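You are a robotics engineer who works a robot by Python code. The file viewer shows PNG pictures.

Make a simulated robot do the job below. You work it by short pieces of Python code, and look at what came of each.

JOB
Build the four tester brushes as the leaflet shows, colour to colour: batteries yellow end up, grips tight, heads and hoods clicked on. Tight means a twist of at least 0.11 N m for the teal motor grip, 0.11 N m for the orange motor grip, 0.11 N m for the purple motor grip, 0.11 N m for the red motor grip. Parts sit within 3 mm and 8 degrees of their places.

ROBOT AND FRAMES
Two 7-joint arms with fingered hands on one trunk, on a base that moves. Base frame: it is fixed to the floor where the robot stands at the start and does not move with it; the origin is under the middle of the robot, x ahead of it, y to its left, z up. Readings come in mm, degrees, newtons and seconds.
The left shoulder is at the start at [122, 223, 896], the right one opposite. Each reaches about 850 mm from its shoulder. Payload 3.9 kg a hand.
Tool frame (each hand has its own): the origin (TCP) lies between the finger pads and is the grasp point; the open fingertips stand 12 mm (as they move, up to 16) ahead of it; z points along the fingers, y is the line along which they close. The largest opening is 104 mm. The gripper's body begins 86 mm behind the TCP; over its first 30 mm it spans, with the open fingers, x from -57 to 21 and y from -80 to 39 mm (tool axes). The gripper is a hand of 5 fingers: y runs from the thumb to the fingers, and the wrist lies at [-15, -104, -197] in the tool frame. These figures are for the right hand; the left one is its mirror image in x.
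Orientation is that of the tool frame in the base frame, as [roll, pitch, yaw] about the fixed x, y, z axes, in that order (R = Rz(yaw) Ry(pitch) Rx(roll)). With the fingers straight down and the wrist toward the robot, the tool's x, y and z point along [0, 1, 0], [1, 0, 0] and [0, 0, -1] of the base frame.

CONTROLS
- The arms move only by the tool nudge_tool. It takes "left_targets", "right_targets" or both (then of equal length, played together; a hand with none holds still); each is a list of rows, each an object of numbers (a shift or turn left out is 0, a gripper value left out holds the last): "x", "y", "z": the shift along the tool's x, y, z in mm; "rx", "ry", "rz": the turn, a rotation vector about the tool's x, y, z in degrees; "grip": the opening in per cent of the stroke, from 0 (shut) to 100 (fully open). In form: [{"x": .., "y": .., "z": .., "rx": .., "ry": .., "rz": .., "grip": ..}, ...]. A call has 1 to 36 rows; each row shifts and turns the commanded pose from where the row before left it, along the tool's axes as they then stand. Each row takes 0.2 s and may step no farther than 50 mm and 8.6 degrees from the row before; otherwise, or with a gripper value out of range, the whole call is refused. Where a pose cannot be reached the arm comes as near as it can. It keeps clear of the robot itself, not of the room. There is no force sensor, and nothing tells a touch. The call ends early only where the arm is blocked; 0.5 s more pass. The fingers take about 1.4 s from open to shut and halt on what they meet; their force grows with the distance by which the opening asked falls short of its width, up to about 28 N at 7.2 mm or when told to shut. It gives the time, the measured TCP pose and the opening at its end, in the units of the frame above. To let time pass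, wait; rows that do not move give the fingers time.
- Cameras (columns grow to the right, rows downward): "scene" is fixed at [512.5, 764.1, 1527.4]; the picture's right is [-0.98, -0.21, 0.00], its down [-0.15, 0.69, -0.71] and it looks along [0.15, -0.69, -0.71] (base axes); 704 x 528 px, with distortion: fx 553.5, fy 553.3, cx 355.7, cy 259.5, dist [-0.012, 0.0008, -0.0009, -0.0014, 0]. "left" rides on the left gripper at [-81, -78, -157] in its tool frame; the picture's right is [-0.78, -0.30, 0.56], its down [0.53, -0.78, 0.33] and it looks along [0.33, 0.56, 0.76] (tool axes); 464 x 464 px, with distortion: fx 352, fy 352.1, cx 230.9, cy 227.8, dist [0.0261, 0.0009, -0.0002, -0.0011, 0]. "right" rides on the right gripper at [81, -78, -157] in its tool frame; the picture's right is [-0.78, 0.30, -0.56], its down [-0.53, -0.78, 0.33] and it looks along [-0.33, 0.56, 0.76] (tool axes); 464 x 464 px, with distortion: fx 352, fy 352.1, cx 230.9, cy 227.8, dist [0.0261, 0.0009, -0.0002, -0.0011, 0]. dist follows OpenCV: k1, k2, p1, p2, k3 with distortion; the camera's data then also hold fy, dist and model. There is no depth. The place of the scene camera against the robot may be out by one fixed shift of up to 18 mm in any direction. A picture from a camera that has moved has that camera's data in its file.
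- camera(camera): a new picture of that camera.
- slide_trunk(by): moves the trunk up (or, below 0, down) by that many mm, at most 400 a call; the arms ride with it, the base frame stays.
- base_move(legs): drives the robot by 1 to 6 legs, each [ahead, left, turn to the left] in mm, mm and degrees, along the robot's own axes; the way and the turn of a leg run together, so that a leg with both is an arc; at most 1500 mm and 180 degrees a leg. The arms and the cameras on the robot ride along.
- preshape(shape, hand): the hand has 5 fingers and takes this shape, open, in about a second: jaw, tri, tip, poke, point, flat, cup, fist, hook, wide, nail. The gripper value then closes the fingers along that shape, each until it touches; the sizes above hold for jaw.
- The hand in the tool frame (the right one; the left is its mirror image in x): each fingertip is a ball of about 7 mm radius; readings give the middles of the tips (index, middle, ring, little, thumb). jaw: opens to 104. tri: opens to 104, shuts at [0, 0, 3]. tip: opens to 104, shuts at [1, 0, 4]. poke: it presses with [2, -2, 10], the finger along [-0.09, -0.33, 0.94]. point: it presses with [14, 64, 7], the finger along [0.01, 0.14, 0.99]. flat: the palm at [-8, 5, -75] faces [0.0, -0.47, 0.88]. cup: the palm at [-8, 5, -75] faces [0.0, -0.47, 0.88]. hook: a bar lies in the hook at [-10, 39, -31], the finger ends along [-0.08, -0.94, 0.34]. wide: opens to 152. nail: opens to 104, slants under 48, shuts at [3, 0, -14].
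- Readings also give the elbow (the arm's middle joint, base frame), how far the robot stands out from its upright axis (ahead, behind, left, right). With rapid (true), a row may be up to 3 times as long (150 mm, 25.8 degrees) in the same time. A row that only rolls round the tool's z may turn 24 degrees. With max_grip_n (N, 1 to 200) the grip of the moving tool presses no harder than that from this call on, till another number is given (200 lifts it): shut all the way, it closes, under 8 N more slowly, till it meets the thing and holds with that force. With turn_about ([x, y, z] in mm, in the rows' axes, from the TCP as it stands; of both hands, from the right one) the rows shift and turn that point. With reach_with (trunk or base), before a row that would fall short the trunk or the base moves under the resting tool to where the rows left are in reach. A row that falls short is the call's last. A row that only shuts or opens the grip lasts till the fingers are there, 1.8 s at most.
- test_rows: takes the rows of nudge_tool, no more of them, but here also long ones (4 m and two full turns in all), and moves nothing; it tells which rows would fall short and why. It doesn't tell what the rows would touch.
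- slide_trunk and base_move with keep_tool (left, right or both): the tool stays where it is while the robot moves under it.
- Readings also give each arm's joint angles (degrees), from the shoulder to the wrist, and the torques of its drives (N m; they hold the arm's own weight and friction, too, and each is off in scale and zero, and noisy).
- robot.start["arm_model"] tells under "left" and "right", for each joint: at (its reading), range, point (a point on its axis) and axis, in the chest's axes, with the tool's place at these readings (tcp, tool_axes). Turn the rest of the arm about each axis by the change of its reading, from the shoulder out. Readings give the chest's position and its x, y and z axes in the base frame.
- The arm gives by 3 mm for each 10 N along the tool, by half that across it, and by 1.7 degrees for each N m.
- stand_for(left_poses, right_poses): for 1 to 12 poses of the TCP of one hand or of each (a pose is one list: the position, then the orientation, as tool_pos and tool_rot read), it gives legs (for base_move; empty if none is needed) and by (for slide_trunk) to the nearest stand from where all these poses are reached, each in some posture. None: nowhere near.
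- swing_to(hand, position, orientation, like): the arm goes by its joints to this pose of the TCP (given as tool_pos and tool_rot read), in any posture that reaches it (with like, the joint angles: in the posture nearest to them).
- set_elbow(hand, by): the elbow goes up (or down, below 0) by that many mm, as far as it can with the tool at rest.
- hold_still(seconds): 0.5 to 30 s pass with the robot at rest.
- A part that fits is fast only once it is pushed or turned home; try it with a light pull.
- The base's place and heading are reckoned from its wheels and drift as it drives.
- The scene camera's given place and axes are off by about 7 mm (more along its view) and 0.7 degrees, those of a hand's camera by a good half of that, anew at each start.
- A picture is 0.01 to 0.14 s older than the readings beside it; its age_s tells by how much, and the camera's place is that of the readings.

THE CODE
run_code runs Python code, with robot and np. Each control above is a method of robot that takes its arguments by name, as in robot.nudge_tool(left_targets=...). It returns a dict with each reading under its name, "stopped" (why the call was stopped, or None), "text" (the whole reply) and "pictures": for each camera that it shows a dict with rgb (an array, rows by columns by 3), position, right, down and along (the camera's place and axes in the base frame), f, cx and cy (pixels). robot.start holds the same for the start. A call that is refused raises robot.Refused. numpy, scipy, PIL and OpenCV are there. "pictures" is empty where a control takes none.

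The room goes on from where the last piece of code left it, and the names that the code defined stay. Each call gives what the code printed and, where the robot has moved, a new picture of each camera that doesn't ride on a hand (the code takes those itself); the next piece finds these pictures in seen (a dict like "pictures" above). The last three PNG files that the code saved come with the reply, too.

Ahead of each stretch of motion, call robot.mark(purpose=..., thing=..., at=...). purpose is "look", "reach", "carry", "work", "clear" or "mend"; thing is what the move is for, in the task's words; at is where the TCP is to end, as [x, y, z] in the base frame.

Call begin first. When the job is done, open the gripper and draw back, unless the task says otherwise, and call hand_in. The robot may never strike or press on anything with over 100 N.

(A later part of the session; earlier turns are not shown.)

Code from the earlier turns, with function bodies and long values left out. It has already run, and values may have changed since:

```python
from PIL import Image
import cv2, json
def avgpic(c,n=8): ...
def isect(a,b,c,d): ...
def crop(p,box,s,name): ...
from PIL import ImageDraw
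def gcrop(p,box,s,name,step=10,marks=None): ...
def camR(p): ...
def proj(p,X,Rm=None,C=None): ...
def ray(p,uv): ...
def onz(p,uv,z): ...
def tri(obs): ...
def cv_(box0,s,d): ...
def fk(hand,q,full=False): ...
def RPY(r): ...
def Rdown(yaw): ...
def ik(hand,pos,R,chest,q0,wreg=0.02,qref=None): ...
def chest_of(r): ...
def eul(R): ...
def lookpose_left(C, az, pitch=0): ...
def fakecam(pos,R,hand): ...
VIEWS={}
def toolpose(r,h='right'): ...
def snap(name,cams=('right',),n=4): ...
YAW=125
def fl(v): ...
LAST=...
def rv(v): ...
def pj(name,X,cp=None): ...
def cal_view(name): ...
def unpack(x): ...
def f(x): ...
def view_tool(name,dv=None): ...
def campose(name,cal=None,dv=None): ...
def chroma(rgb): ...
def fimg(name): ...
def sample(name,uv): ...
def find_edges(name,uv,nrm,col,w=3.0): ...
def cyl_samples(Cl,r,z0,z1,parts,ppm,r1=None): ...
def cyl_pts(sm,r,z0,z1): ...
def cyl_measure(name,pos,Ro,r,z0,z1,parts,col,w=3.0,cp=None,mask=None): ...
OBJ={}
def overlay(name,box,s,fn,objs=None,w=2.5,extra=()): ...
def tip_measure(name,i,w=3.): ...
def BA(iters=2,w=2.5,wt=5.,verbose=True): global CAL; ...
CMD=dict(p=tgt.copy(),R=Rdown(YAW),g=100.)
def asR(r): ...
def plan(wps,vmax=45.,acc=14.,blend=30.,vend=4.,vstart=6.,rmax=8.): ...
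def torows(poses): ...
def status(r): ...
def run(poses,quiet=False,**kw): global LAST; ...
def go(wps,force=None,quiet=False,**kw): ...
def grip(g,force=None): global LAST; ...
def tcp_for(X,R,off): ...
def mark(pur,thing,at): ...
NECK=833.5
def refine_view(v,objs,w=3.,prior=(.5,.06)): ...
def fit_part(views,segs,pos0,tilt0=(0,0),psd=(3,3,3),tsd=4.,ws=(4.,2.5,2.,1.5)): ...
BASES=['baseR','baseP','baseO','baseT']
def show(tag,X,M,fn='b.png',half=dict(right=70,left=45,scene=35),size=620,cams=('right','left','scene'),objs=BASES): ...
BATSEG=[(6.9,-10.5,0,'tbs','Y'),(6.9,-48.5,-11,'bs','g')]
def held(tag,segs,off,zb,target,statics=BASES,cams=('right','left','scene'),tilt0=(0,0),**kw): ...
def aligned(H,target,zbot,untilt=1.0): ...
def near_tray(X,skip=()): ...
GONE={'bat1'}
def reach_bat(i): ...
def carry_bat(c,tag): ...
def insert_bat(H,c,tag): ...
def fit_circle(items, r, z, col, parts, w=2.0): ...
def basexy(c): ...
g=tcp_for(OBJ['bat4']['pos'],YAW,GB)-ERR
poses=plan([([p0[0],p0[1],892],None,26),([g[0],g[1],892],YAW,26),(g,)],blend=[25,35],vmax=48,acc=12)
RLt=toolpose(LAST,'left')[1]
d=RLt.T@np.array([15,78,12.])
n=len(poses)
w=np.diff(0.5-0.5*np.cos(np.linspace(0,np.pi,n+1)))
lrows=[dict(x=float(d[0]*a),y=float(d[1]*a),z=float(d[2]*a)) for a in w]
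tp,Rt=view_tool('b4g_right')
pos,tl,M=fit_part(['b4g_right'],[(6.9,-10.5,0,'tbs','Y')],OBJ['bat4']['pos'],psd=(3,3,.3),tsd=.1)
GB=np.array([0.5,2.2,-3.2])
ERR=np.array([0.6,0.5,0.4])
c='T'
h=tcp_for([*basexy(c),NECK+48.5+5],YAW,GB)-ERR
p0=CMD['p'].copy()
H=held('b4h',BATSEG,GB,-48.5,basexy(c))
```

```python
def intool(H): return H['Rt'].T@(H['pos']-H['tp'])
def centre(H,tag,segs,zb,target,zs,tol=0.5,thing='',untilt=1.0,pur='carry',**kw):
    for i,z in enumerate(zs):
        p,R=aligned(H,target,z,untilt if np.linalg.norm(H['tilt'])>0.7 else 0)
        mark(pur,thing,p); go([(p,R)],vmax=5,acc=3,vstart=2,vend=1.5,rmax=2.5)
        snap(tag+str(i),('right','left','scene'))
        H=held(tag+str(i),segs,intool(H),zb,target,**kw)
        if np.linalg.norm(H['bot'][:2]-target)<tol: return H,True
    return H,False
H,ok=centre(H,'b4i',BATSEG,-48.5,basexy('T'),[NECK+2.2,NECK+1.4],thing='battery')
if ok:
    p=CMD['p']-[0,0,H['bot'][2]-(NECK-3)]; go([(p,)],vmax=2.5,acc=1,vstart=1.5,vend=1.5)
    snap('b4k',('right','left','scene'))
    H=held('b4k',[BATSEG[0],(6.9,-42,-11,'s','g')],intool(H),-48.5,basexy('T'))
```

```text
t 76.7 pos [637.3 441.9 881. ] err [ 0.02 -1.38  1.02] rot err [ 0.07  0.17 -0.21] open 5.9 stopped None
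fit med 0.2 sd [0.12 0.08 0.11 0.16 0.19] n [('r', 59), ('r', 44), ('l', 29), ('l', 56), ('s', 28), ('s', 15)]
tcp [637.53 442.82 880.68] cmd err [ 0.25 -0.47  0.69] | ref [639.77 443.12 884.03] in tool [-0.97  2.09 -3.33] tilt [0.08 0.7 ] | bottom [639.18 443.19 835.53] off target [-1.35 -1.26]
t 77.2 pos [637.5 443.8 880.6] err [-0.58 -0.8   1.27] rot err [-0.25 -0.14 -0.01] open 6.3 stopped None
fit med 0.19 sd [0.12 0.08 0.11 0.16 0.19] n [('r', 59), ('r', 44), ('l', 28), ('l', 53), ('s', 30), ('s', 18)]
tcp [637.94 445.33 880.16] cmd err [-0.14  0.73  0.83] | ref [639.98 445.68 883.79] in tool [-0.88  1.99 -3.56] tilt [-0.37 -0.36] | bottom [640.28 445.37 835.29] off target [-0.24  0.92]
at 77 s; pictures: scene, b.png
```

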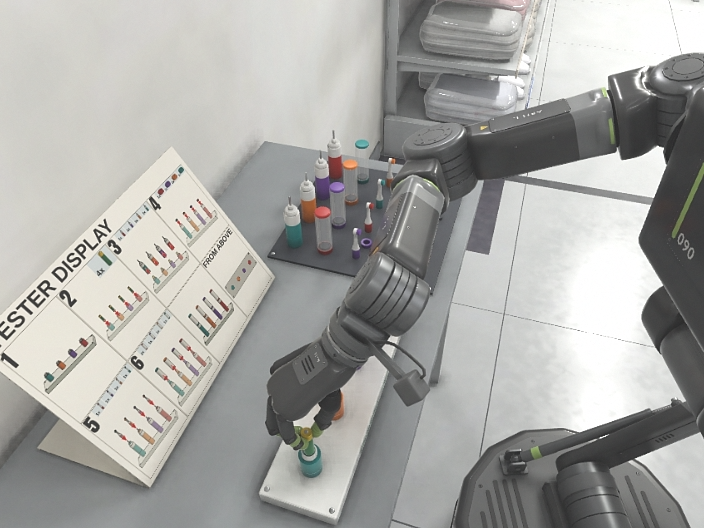

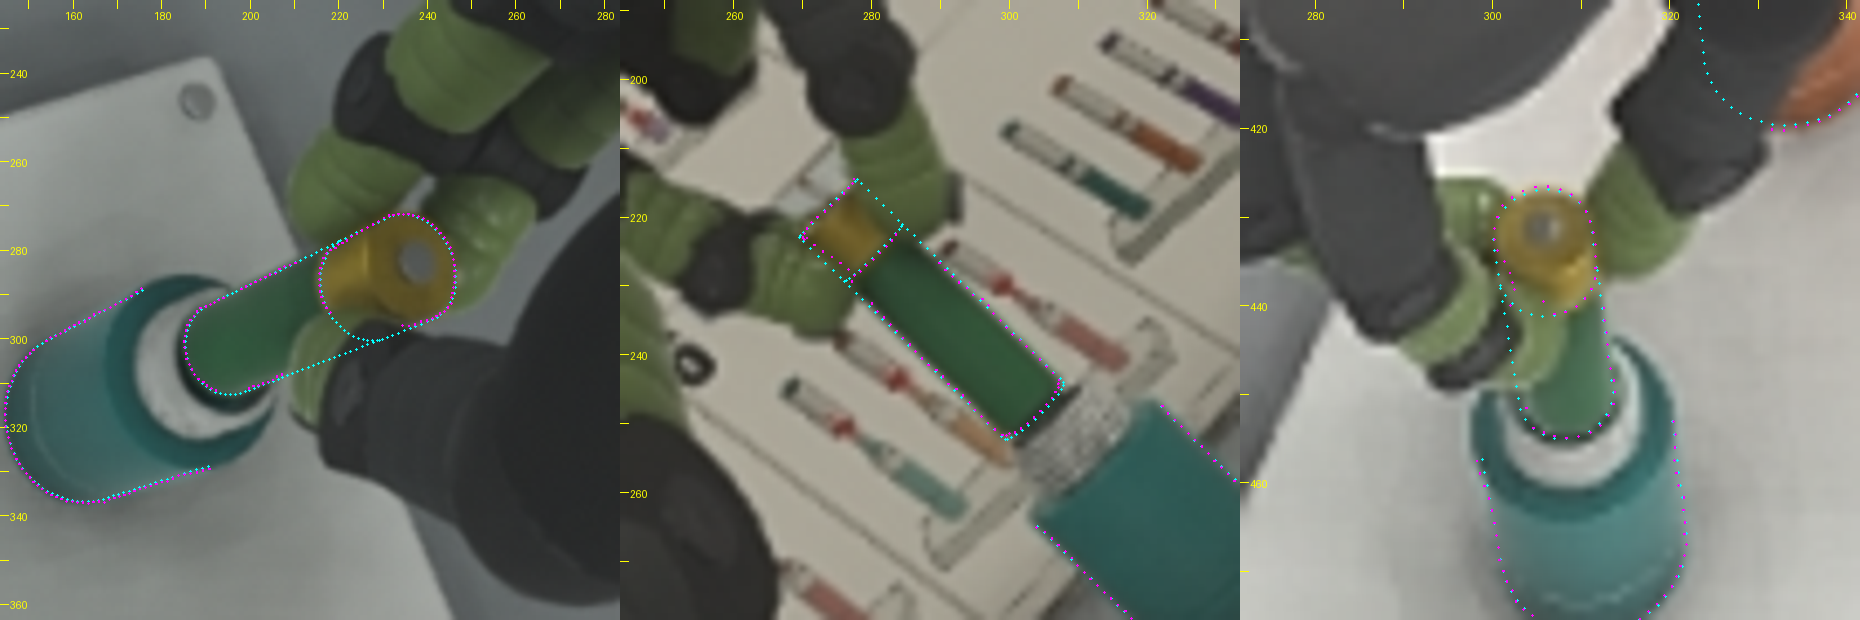

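```python
p=CMD['p']+[0.0,-0.75,-1.2]; mark('carry','battery',p); go([(p,)],vmax=2.5,acc=1,vstart=1.5,vend=1.5)
snap('b4k',('right','left','scene'))
H=held('b4k',BATSEG,intool(H),-48.5,basexy('T'))
if np.linalg.norm(H['bot'][:2]-basexy('T'))<0.6:
    p=CMD['p']-[0,0,H['bot'][2]-(NECK-3)]; go([(p,)],vmax=2.5,acc=1,vstart=1.5,vend=1.5)
    snap('b4l',('right','left','scene'))
    H=held('b4l',[BATSEG[0],(6.9,-42,-11,'s','g')],intool(H),-48.5,basexy('T'))
```

```text
t 77.8 pos [638.1 443.2 877.2] err [ 0.02 -0.65 -0.93] rot err [-0.19 -0.22 -0.31] open 6.3 stopped None
fit med 0.16 sd [0.12 0.08 0.1  0.16 0.19] n [('r', 59), ('r', 32), ('l', 28), ('l', 52), ('s', 29), ('s', 15)]
tcp [638.56 443.82 878.55] cmd err [ 0.49 -0.03  0.42] | ref [640.49 444.22 882.31] in tool [-0.76  1.94 -3.7 ] tilt [-0.47 -0.52] | bottom [640.93 443.83 833.82] off target [ 0.4  -0.62]
at 78 s; pictures: scene, b.png
```

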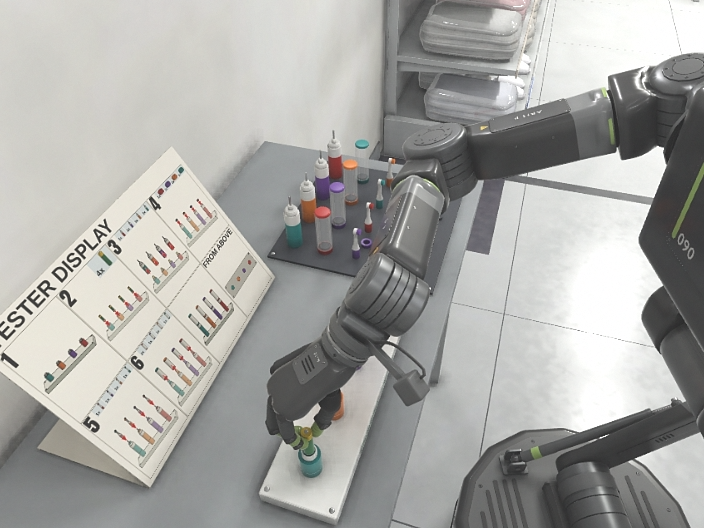

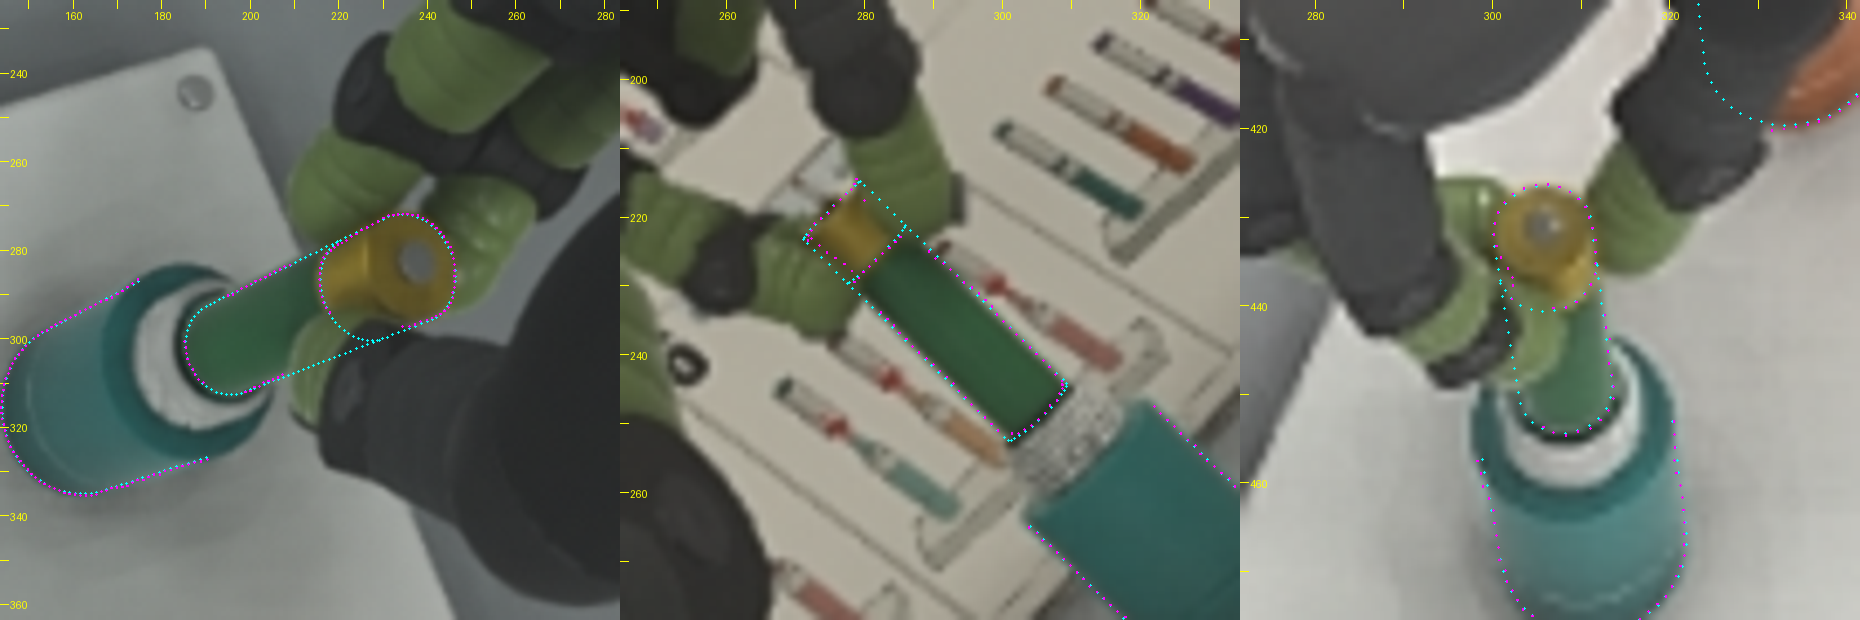

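```python
z0=H['bot'][2]
p=CMD['p']+[-0.15,0.2,-3.2]; mark('carry','battery',p); go([(p,)],vmax=2.5,acc=1,vstart=1.5,vend=1.5)
snap('b4l',('right','left','scene'))
H=held('b4l',[BATSEG[0],(6.9,-42,-11,'s','g')],intool(H),-48.5,basexy('T'))
if H['bot'][2]<NECK-2:
    p=CMD['p']-[0,0,H['tp'][2]-(NECK+12.8)]; mark('carry','battery',p); go([(p,)],vmax=9,acc=3,vstart=3,vend=2)
    snap('b4m',('right','left','scene'))
    H=held('b4m',[BATSEG[0]],intool(H),-48.5,basexy('T'),tsd=1)
    if np.linalg.norm(H['pos'][:2]-basexy('T'))<2 and H['pos'][2]<851.5:
        mark('clear','battery',CMD['p']); grip(26)
        snap('b4n',('right','left','scene'))
        H=held('b4n',[BATSEG[0]],CMD['R'].T@(np.r_[basexy('T'),844.2]-CMD['p']),-48.5,basexy('T'),tsd=1)
```

```text
t 78.6 pos [638.6 442.7 876.5] err [ 0.67 -1.35  1.57] rot err [-0.11 -0.16 -0.31] open 6.3 stopped None
fit med 0.16 sd [0.13 0.08 0.11 0.18 0.41] n [('r', 59), ('r', 18), ('l', 27), ('l', 33), ('s', 29), ('s', 4)]
tcp [638.12 443.69 876.01] cmd err [ 0.19 -0.36  1.09] | ref [640.35 444.11 879.28] in tool [-0.92  2.18 -3.2 ] tilt [-0.53 -0.53] | bottom [640.8  443.66 830.79] off target [ 0.28 -0.79]
t 79.9 pos [637.4 444.7 845.9] err [-0.53  0.65  0.69] rot err [-0.19 -0.22 -0.31] open 6.6 stopped None
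fit med 0.19 sd [0.15 0.09 0.13 0.78 0.84] n [('r', 57), ('l', 29), ('s', 27)]
tcp [638.39 444.29 846.1 ] cmd err [0.46 0.24 0.89] | ref [640.36 444.76 849.77] in tool [-0.74  2.01 -3.6 ] tilt [-0.5   0.27] | bottom [640.13 444.34 801.27] off target [-0.4  -0.11]
t 81.6 pos [637.1 445.1 845.8] err [-0.83  1.05  0.59] rot err [-0.19 -0.22 -0.31] open 26.7 stopped None
 tips [[8.6, 20.5, 4.5], [-7.5, 20.5, 4.8], [-25.0, -6.4, -56.8], [-36.3, -7.8, -63.6], [-0.3, -21.8, 2.4]]
fit med 0.19 sd [0.17 0.1  0.16 0.73 0.86] n [('r', 72), ('l', 40), ('s', 28)]
tcp [638.04 444.69 846.13] cmd err [0.11 0.64 0.92] | ref [641.3  443.73 843.77] in tool [-2.65  2.05  2.43] tilt [ 0.19 -0.19] | bottom [641.46 443.89 795.27] off target [ 0.93 -0.56]
at 82 s; pictures: scene, b.png
```

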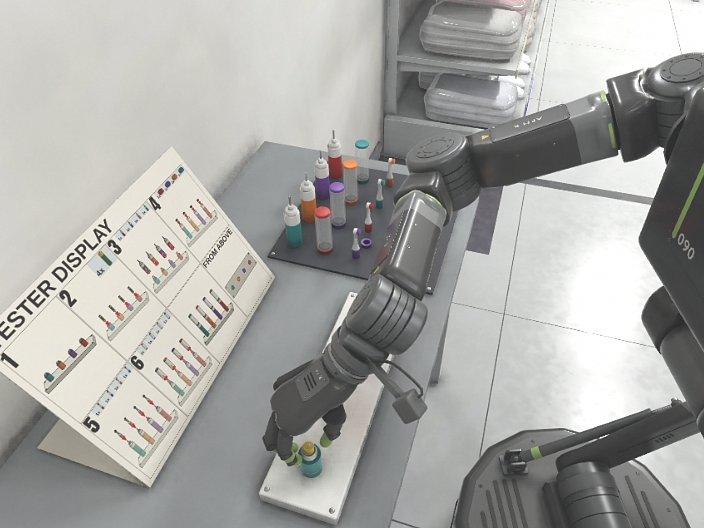

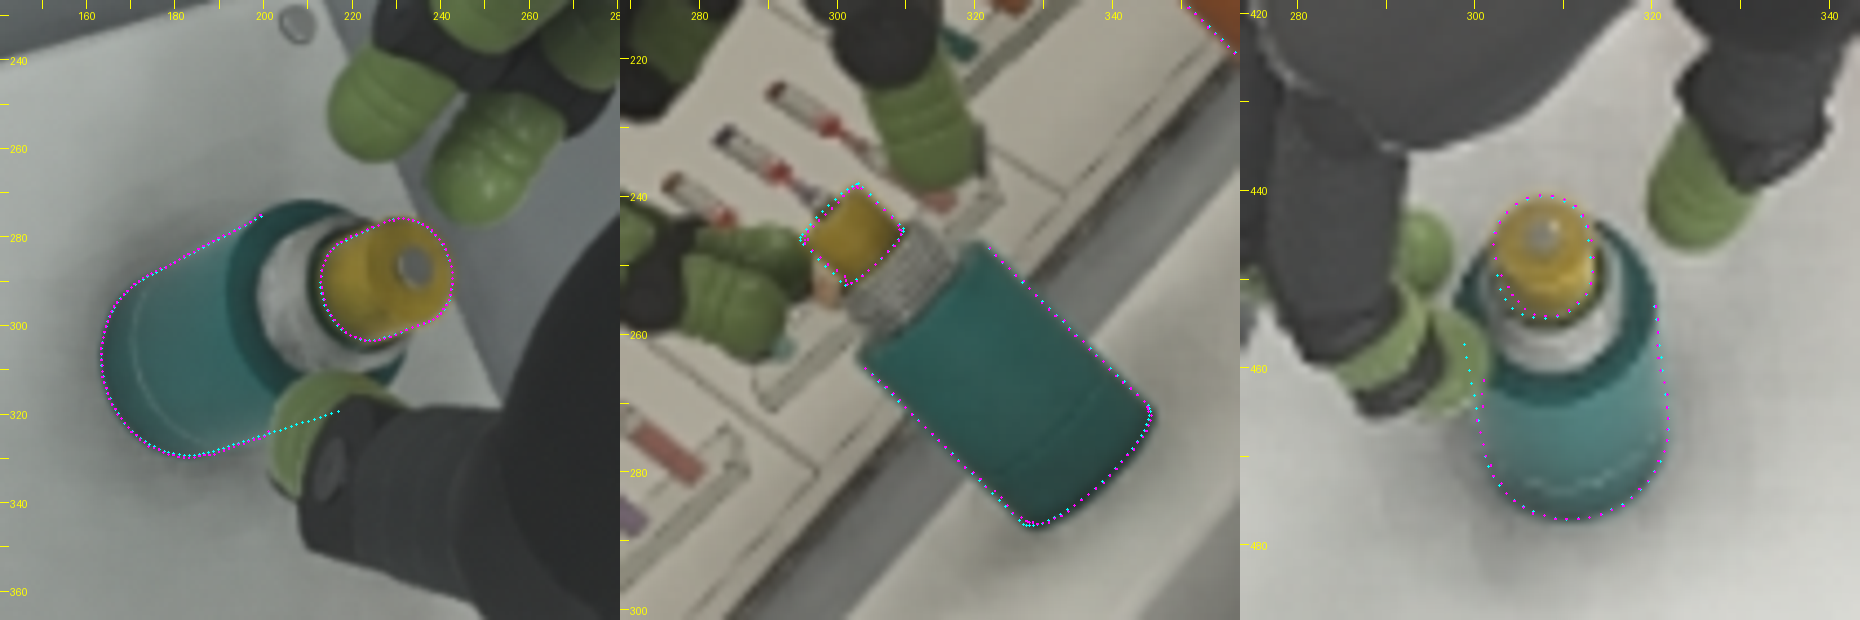

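```python
def upright(v,X,hw=25,z0=-5,z1=125,s=6,grid=True):
    """picture resampled onto the vertical plane through X facing the camera (mm grid)"""
    R,C=campose(v); d=np.array(X[:2])-C[:2]; d/=np.linalg.norm(d); a=np.array([d[1],-d[0],0])
    xs=np.arange(-hw,hw,1/s); zs=np.arange(z1,z0,-1/s)
    Pp=np.array(X,float)[None,None]+xs[None,:,None]*a+zs[:,None,None]*np.array([0,0,1.])
    uv=pj(v,Pp.reshape(-1,3)).reshape(len(zs),len(xs),2).astype(np.float32)
    im=Image.fromarray(cv2.remap(np.clip(VIEWS[v]['rgb']*1.0,0,255).astype(np.uint8),uv[...,0],uv[...,1],cv2.INTER_CUBIC)); dr=ImageDraw.Draw(im)
    if grid:
        for z in range(int(np.ceil((X[2]+z0)/10))*10,int(X[2]+z1),10):
            y=(X[2]+z1-z)*s; dr.line([(0,y),(12,y)],fill=(255,255,0)); dr.text((14,y-5),str(z),fill=(255,255,0))
        for x in range(-20,21,5): dr.line([((x+hw)*s,0),((x+hw)*s,10 if x%10==0 else 5)],fill=(255,255,0))
        dr.text((4,im.height-14),v,fill=(255,255,0))
    return im
def hcat(ims,fn):
    im=Image.new('RGB',(sum(a.width for a in ims),max(a.height for a in ims))); x=0
    for a in ims: im.paste(a,(x,0)); x+=a.width
    im.save(fn)
gp=lambda c:np.r_[OBJ['grip'+c]['pos'][:2],766]
hcat([upright('b4n_left',gp('T')),upright('s1_scene',gp('T')),upright('s1_scene',gp('R')),upright('s0_right',gp('T')),upright('s0_left',gp('T')),upright('tri_right',gp('P'))],'a.png')
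hcat([upright('b4n_left',np.r_[basexy('T'),766]),upright('st_left',np.r_[basexy('O'),766]),upright('b4n_left',np.r_[OBJ['capR']['pos'][:2],766]),upright('st_left',np.r_[OBJ['headP']['pos'][:2],766]),upright('s1_scene',np.r_[OBJ['headP']['pos'][:2],766]),upright('s1_scene',np.r_[OBJ['capR']['pos'][:2],766])],'c.png')
hcat([gcrop(VIEWS['b1g_right'],(390,160,464,240),8,None),gcrop(VIEWS['tri_right'],(290,355,390,445),8,None)],'b.png')
```

```text
at 82 s; pictures: a.png, c.png, b.png
```

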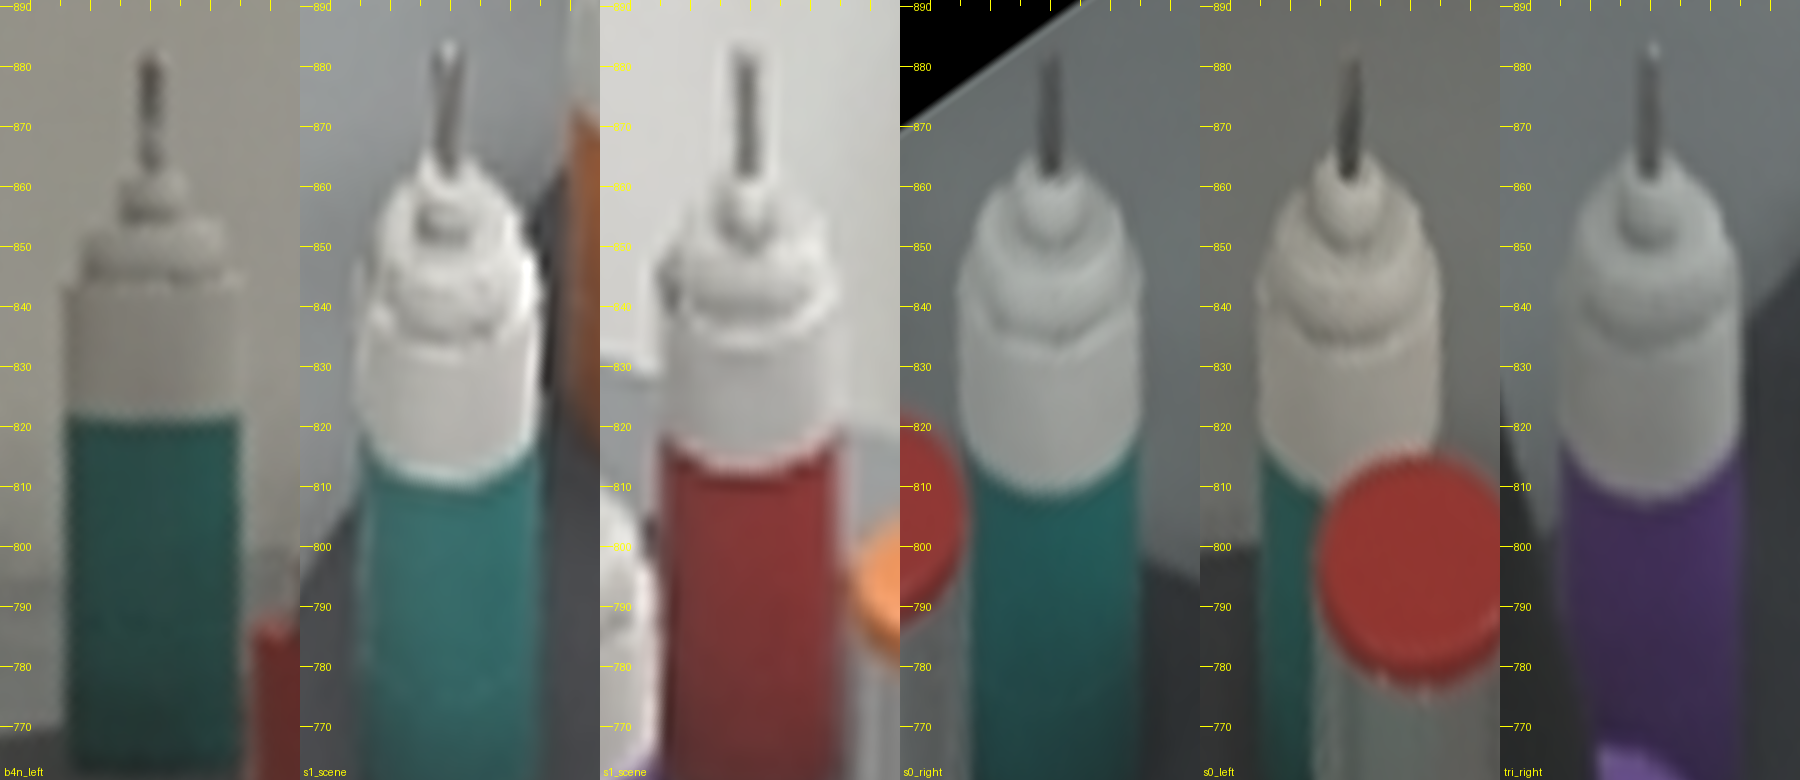

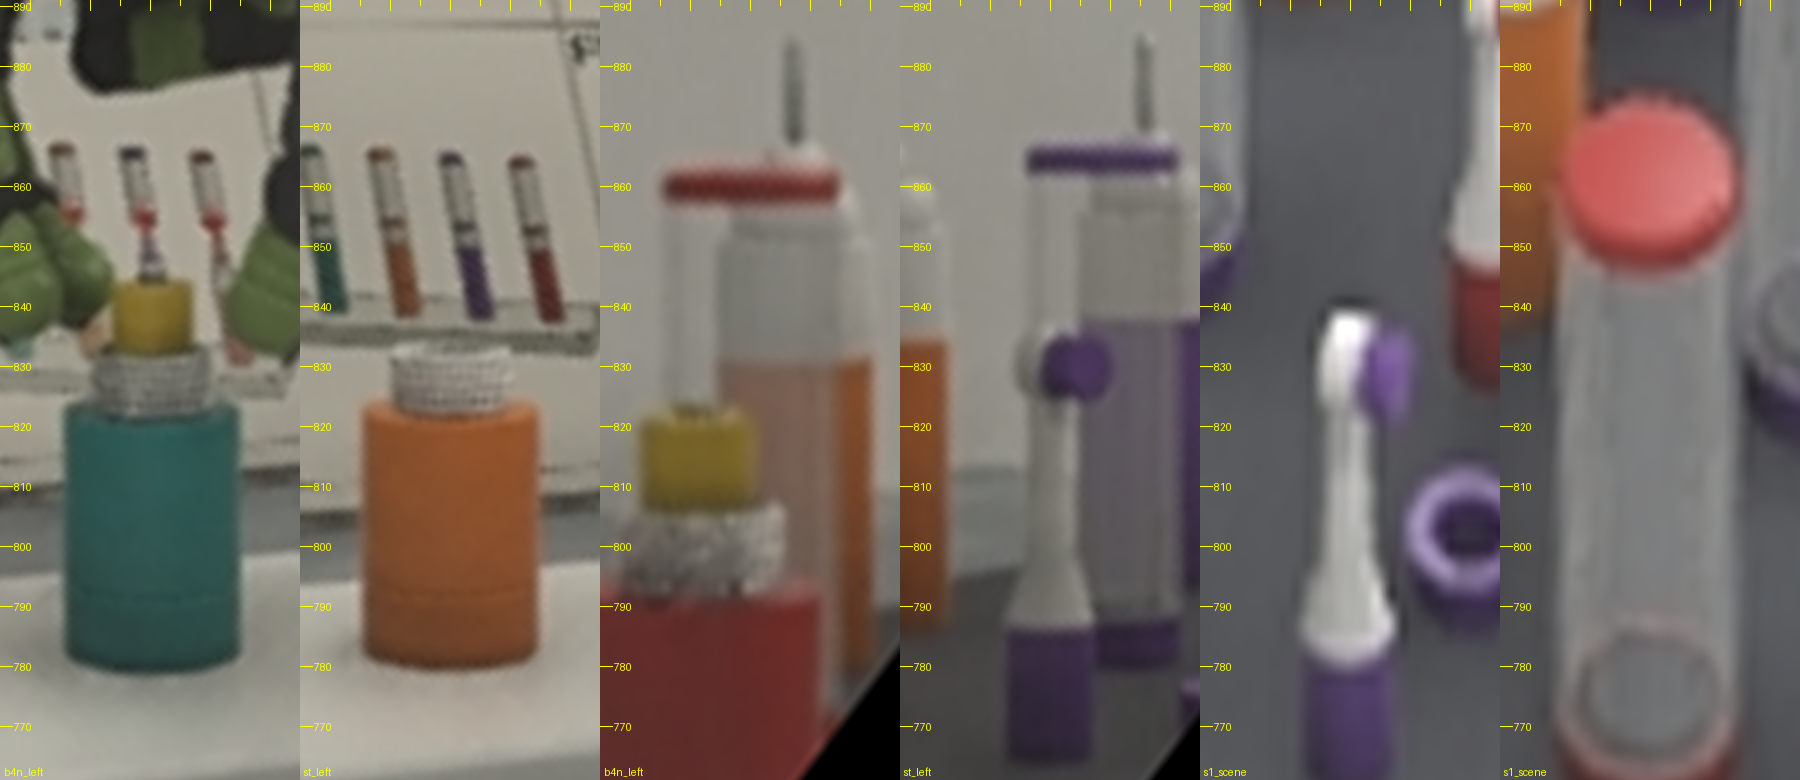

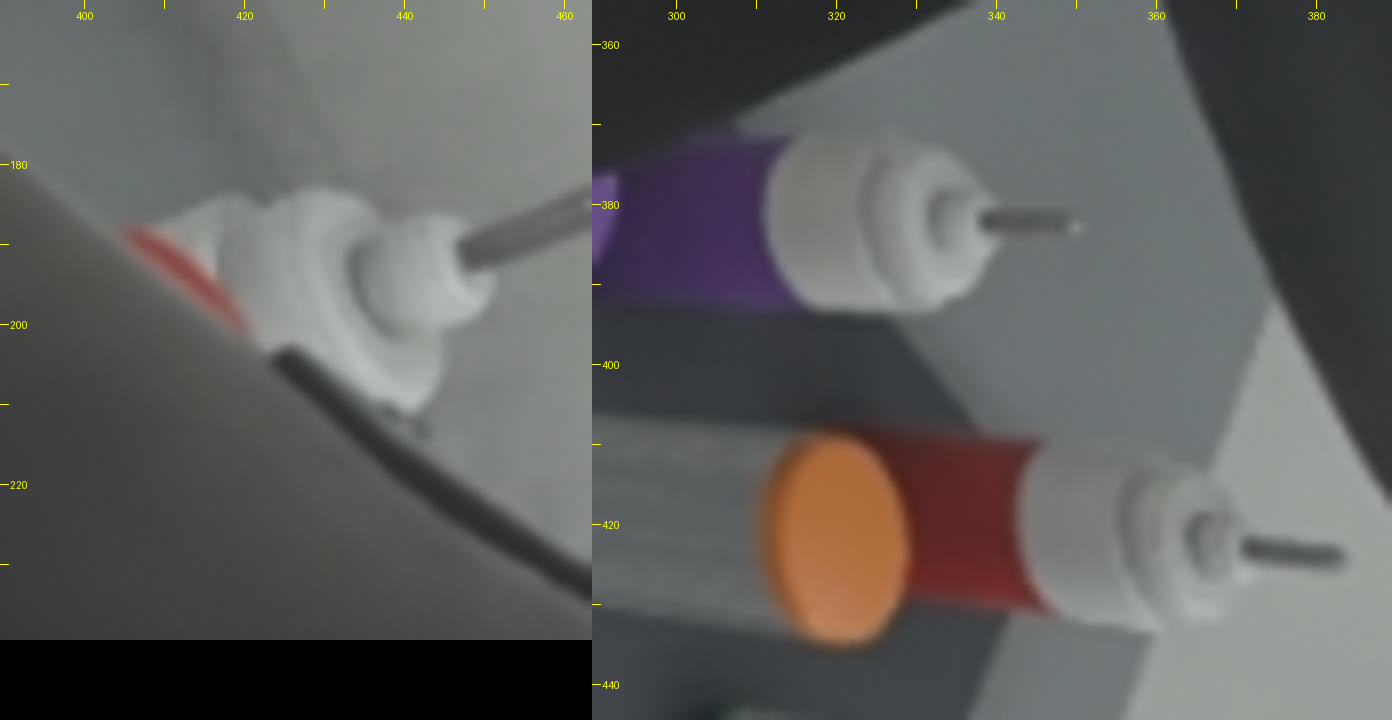

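```python
ch=chest_of(LAST); q=np.array(LAST['right_joint angles'])
for c in 'TOPR':
    print(c)
    for seq in ([125,150,175,200,215],[125,100,75,50,35]):
        qq=q.copy()
        for yw in seq:
            qq,e,m,el=ik('right',np.r_[basexy(c),898],Rdown(yw),ch,qq); print('  ',yw,qq.round(0),round(e,1),round(m),el.round(0))
for c in 'TR':
    print(ik('right',np.r_[OBJ['grip'+c]['pos'][:2],838],Rdown(125),ch,q)); print(ik('right',np.r_[OBJ['grip'+c]['pos'][:2],965],Rdown(125),ch,q))
```

```text
T
   125 [ 81.  12. -85.  86.  48. -70.  59.] 0.0 35 [ 537.   70. 1093.]
   150 [ 77.  15. -78.  83.  60. -61.  24.] 0.0 38 [ 534.   52. 1073.]
   175 [ 76.  13. -74.  73.  80. -61. -16.] 0.0 36 [ 532.   60. 1068.]
   200 [ 78.   7. -72.  57.  97. -71. -52.] 0.0 30 [ 529.   95. 1076.]
   215 [ 80.   1. -72.  44. 104. -80. -72.] 0.0 24 [ 524.  131. 1090.]
   125 [ 81.  12. -85.  86.  48. -70.  59.] 0.0 35 [ 537.   70. 1093.]
   100 [ 88.   5. -94.  83.  48. -81.  87.] 0.0 28 [ 535.  110. 1125.]
   75 [  92.   -4. -100.   73.   57.  -91.  109.] 0.0 19 [ 521.  159. 1148.]
   50 [  93.  -13. -104.   56.   67. -100.  124.] 0.1 10 [ 496.  207. 1152.]
   35 [  91.  -19. -103.   42.   70. -105.  129.] 0.1 4 [ 476.  236. 1142.]
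O
   125 [ 80.  28. -85. 103.  47. -71.  60.] 0.0 41 [ 533.  -20. 1090.]
   150 [ 74.  30. -76.  99.  61. -62.  23.] 0.0 45 [ 524.  -37. 1066.]
   175 [ 73.  29. -71.  90.  81. -62. -15.] 0.0 52 [ 523.  -30. 1059.]
   200 [ 74.  24. -71.  77.  98. -72. -49.] 0.0 43 [ 530.    0. 1065.]
   215 [ 77.  19. -73.  67. 106. -79. -67.] 0.0 36 [ 535.   26. 1077.]
   125 [ 80.  28. -85. 103.  47. -71.  60.] 0.0 41 [ 533.  -20. 1090.]
   100 [ 89.  21. -96. 102.  48. -82.  91.] 0.0 33 [ 544.   21. 1134.]
   75 [  97.   11. -106.   95.   59.  -90.  117.] 0.0 25 [ 542.   75. 1175.]
   50 [ 101.    2. -112.   83.   75.  -96.  135.] 0.0 19 [ 530.  124. 1195.]
   35 [ 101.   -2. -114.   74.   83.  -99.  144.] 0.1 16 [ 522.  148. 1197.]
P
   125 [ 76.  44. -81. 116.  48. -70.  56.] 0.0 28 [ 503. -107. 1085.]
   150 [ 70.  46. -72. 111.  64. -61.  18.] 0.0 33 [ 491. -121. 1066.]
   175 [ 69.  44. -68. 101.  86. -62. -20.] 0.0 43 [ 494. -111. 1061.]
   200 [ 72.  39. -69.  89. 102. -72. -52.] 0.0 43 [ 509.  -83. 1066.]
   215 [ 75.  35. -73.  81. 109. -79. -68.] 0.0 36 [ 521.  -61. 1078.]
   125 [ 76.  44. -81. 116.  48. -70.  56.] 0.0 28 [ 503. -107. 1085.]
   100 [ 87.  37. -94. 116.  45. -83.  89.] 0.0 28 [ 526.  -69. 1125.]
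   75 [  98.   27. -107.  111.   55.  -91.  118.] 0.0 24 [ 540.  -14. 1176.]
   50 [ 104.   17. -115.  102.   72.  -95.  140.] 0.0 20 [ 540.   41. 1211.]
   35 [ 106.   12. -118.   95.   83.  -96.  150.] 0.0 19 [ 537.   67. 1222.]
R
   125 [ 67.  60. -72. 124.  51. -66.  47.] 0.0 20 [ 447. -187. 1084.]
   150 [ 62.  61. -65. 117.  71. -58.   9.] 0.0 27 [ 437. -193. 1075.]
   175 [ 62.  58. -62. 107.  92. -63. -29.] 0.0 37 [ 448. -180. 1069.]
   200 [ 68.  52. -67.  96. 107. -74. -58.] 0.0 41 [ 472. -154. 1075.]
   215 [ 74.  49. -73.  90. 113. -81. -73.] 0.0 34 [ 489. -134. 1086.]
   125 [ 67.  60. -72. 124.  51. -66.  47.] 0.0 20 [ 447. -187. 1084.]
   100 [ 79.  54. -87. 127.  42. -81.  81.] 0.0 17 [ 477. -158. 1109.]
   75 [  94.   44. -103.  124.   49.  -93.  112.] 0.0 20 [ 511. -109. 1155.]
   50 [ 104.   34. -114.  116.   65.  -97.  139.] 0.0 18 [ 529.  -53. 1201.]
   35 [ 107.   28. -118.  110.   76.  -98.  151.] 0.1 17 [ 533.  -24. 1219.]
(array([ 52.16,  56.19, -46.81,  72.79,  76.42, -54.49, -14.82]), np.float64(0.0029802470033973467), np.float64(60.51080686521915), array([ 435.3 , -179.7 , 1040.01]))
(array([ 73.82,  62.13, -60.  ,  77.32,  84.08, -63.93,  -9.15]), np.float64(0.005612622502806247), np.float64(51.072431120271744), array([ 445.78, -194.8 , 1110.98]))
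(array([ 46.48,  60.19, -20.25,  39.67,  87.43, -69.22, -60.03]), np.float64(0.01727008833853778), np.float64(37.67002735236379), array([ 414.24, -202.58, 1047.19]))
(array([ 67.79,  70.27, -44.2 ,  46.81,  96.68, -75.4 , -50.  ]), np.float64(0.013863097719458267), np.float64(39.60431114939554), array([ 408.58, -227.56, 1117.13]))
at 82 s; pictures: none, as the robot has not moved
```

```python
TRAY=765.7
GG=np.array([0.,1.2,72.8])   # foot of the motor grip in the tool frame
def GSEG(c,parts='bsn'): return [(14.54,0,56.8,parts,c)]
def reach_grip(c,via,yaw=125):
    X=np.r_[OBJ['grip'+c]['pos'][:2],TRAY]; g=tcp_for(X,yaw,GG)-ERR
    mark('reach',NAME[c]+' motor grip',g)
    go(via+[([g[0],g[1],925],yaw,46),(g,)],blend=[30]*len(via)+[32],vmax=48,acc=12)
    tag='g%sg'%c; snap(tag,('right','scene'))
    tp,Rt=view_tool(tag+'_right')
    pos,tl,M=fit_part([tag+'_right'],GSEG(c),X,psd=(3,3,.3),tsd=.1)
    print('grip in tool',Rt.T@(pos-tp),LAST['right_joint angles'])
    u=pj(tag+'_scene',X+[0,0,70])[0].round().astype(int)
    hcat([overlay(tag+'_right',(130,180,330,380),3.5,None,objs=[],extra=M),gcrop(VIEWS[tag+'_scene'],(u[0]-50,u[1]-55,u[0]+50,u[1]+45),7,None)],'b.png')
NAME=dict(R='red',P='purple',O='orange',T='teal'); ERR=np.array([0.5,0.4,0.5])
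p0=CMD['p'].copy()
reach_grip('T',[([p0[0],p0[1],905],None,34)])
```

```text
t 85.8 pos [796.6  -8.1 839. ] err [ 0.08 -0.48  1.  ] rot err [ 0.09 -0.3  -0.2 ] open 46.7 stopped None
fit med 0.21 sd [0.22 0.1  0.29 0.09 0.1 ] n [('r', 104)]
grip in tool [-0.32  0.89 73.08] [61.0, 60.4, -63.4, 74.4, 83.2, -47.5, -12.2]
at 86 s; pictures: scene, b.png
```

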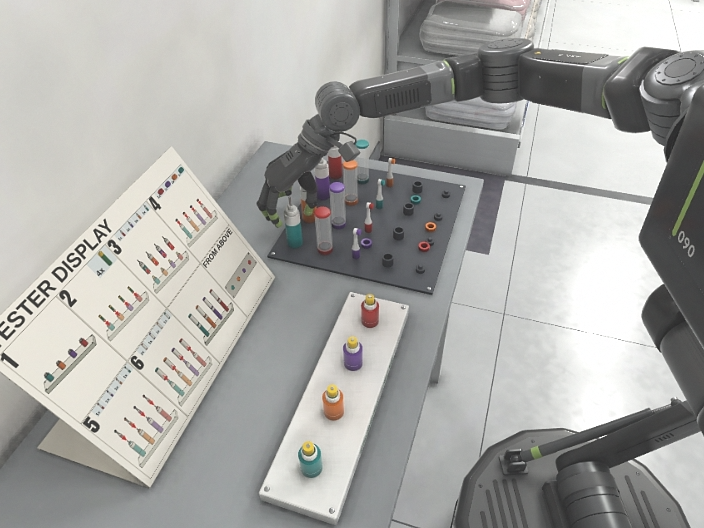

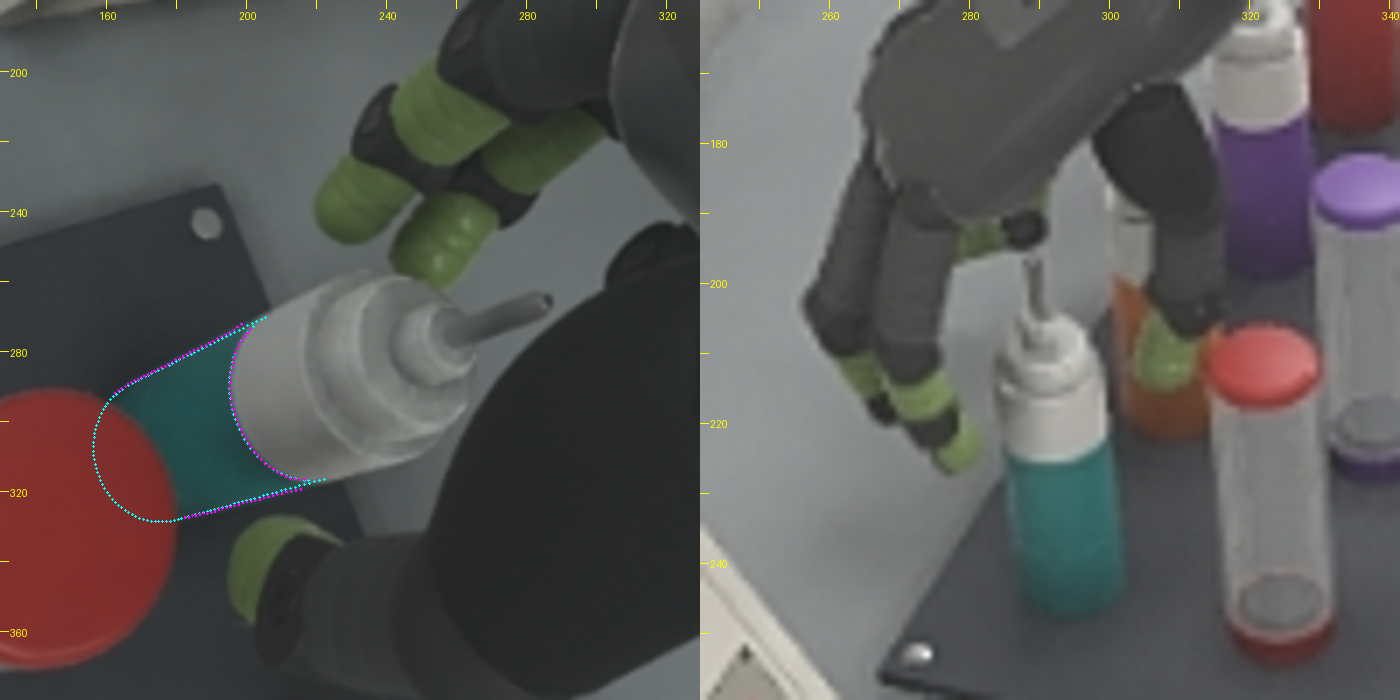

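```python
YS=195
def carry_grip(c,force=11):
    grip(0,force=force); GONE.add('grip'+c)
    h=tcp_for([*basexy(c),853],YS,GG)-ERR; p0=CMD['p'].copy()
    mark('carry',NAME[c]+' motor grip',h)
    go([([p0[0],p0[1],968],),([h[0],h[1],968],YS),(h,)],blend=[35,25],vmax=42,acc=9,vstart=4)
    print(LAST['right_fingertips'],LAST['right_joint angles'],LAST['right_joint torques'])
    tag='g%sh'%c; snap(tag,('right','left','scene'))
    return held(tag,GSEG(c),GG,0,basexy(c),ws=(6,4,2.5,2,1.5))
H=carry_grip('T')
```

```text
t 87.5 pos [796.8  -7.9 838.9] err [ 0.28 -0.28  0.9 ] rot err [ 0.09 -0.3  -0.2 ] open 21.5 stopped None
 tips [[9.2, 15.8, 5.1], [-9.1, 17.0, 3.3], [-25.0, -6.8, -60.4], [-35.6, -7.9, -67.2], [0.3, -21.4, 3.2]]
t 92.6 pos [641.1 442.1 925.7] err [ 0.76 -0.79  0.4 ] rot err [ 0.12 -0.07  0.  ] open 21.5 stopped None
[[8.1, 16.4, 3.8], [-9.1, 17.0, 3.3], [-24.6, -4.2, -65.1], [-37.1, -5.9, -71.4], [-1.0, -20.7, 3.3]] [77.8, 9.1, -67.7, 63.3, 91.9, -72.0, -42.7] [18.96, -1.01, 6.88, 2.04, 0.6, 0.54, -0.17]
fit med 0.12 sd [0.1  0.11 0.15 0.18 0.18] n [('r', 124), ('l', 102), ('s', 34)]
tcp [640.14 444.53 926.38] cmd err [-0.19  1.64  1.08] | ref [641.29 444.35 853.96] in tool [-0.99 -0.62 72.42] tilt [0.38 0.66] | bottom [641.29 444.35 853.96] off target [ 0.77 -0.1 ]
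at 93 s; pictures: scene, b.png
```

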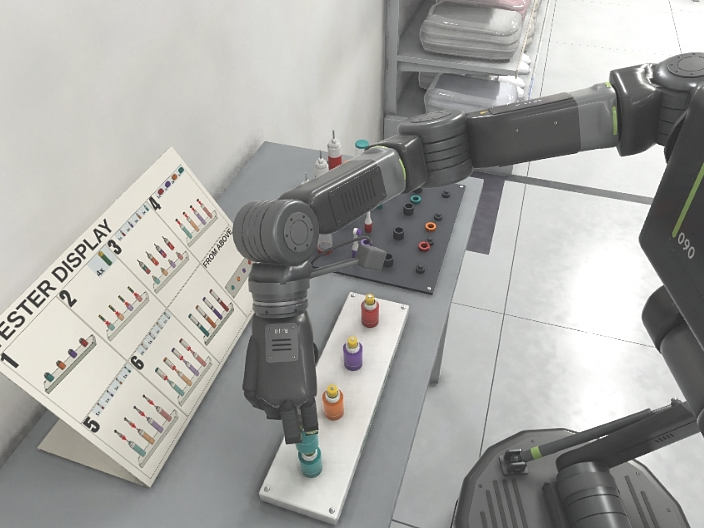

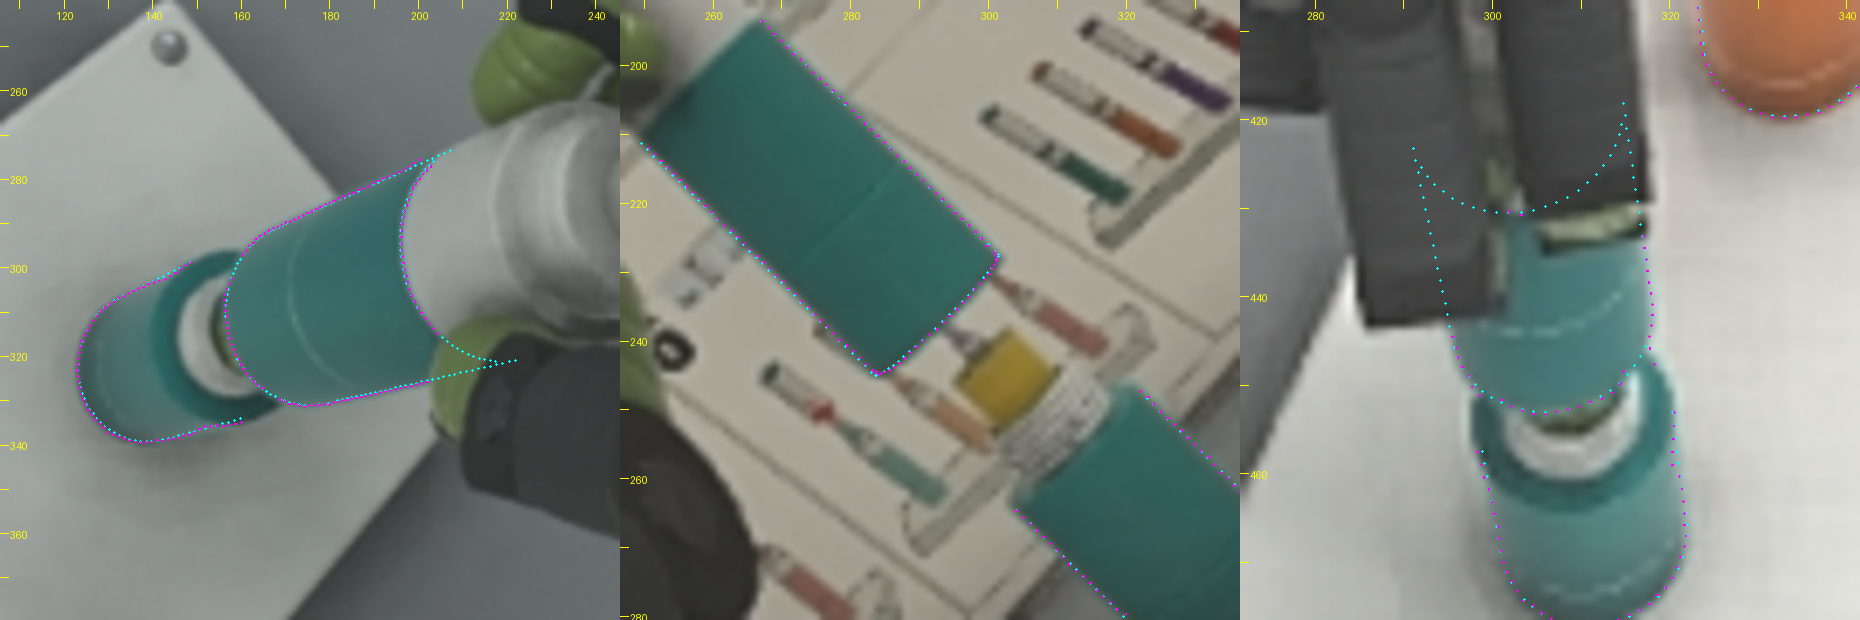

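```python
def step(H,tag,segs,zb,target,z,untilt=0.,thing='',pur='carry',vmax=6,gain=1.0,**kw):
    tg=H['bot'][:2]+gain*(target-H['bot'][:2])
    p,R=aligned(H,tg,z,untilt); mark(pur,thing,p); go([(p,R)],vmax=vmax,acc=2.5,vstart=2,vend=1.5,rmax=2.5)
    snap(tag,('right','left','scene')); print(' torques',LAST['right_joint torques'],'tips',[LAST['right_fingertips'][i] for i in (0,1,4)])
    return held(tag,segs,intool(H),zb,target,tilt0=H['tilt']*(1-untilt),**kw)
H=step(H,'gTi',GSEG('T'),0,basexy('T'),835.5,untilt=1,thing='teal motor grip')
```

```text
t 93.8 pos [638.2 443.5 907.2] err [-0.53  0.03  0.38] rot err [0.13 0.07 0.1 ] open 22.0 stopped None
 torques [18.43, -1.76, 6.59, 2.22, 0.45, 0.68, -0.12] tips [[8.1, 16.4, 3.8], [-9.1, 17.0, 3.3], [0.3, -20.6, 3.3]]
fit med 0.15 sd [0.12 0.14 0.16 0.2  0.2 ] n [('r', 92), ('l', 124), ('s', 25)]
tcp [638.63 444.64 907.03] cmd err [-0.1   1.18  0.21] | ref [640.53 443.95 834.68] in tool [-1.   -0.65 72.37] tilt [ 0.14 -0.26] | bottom [640.53 443.95 834.68] off target [ 0.01 -0.5 ]
at 94 s; pictures: scene, b.png
```

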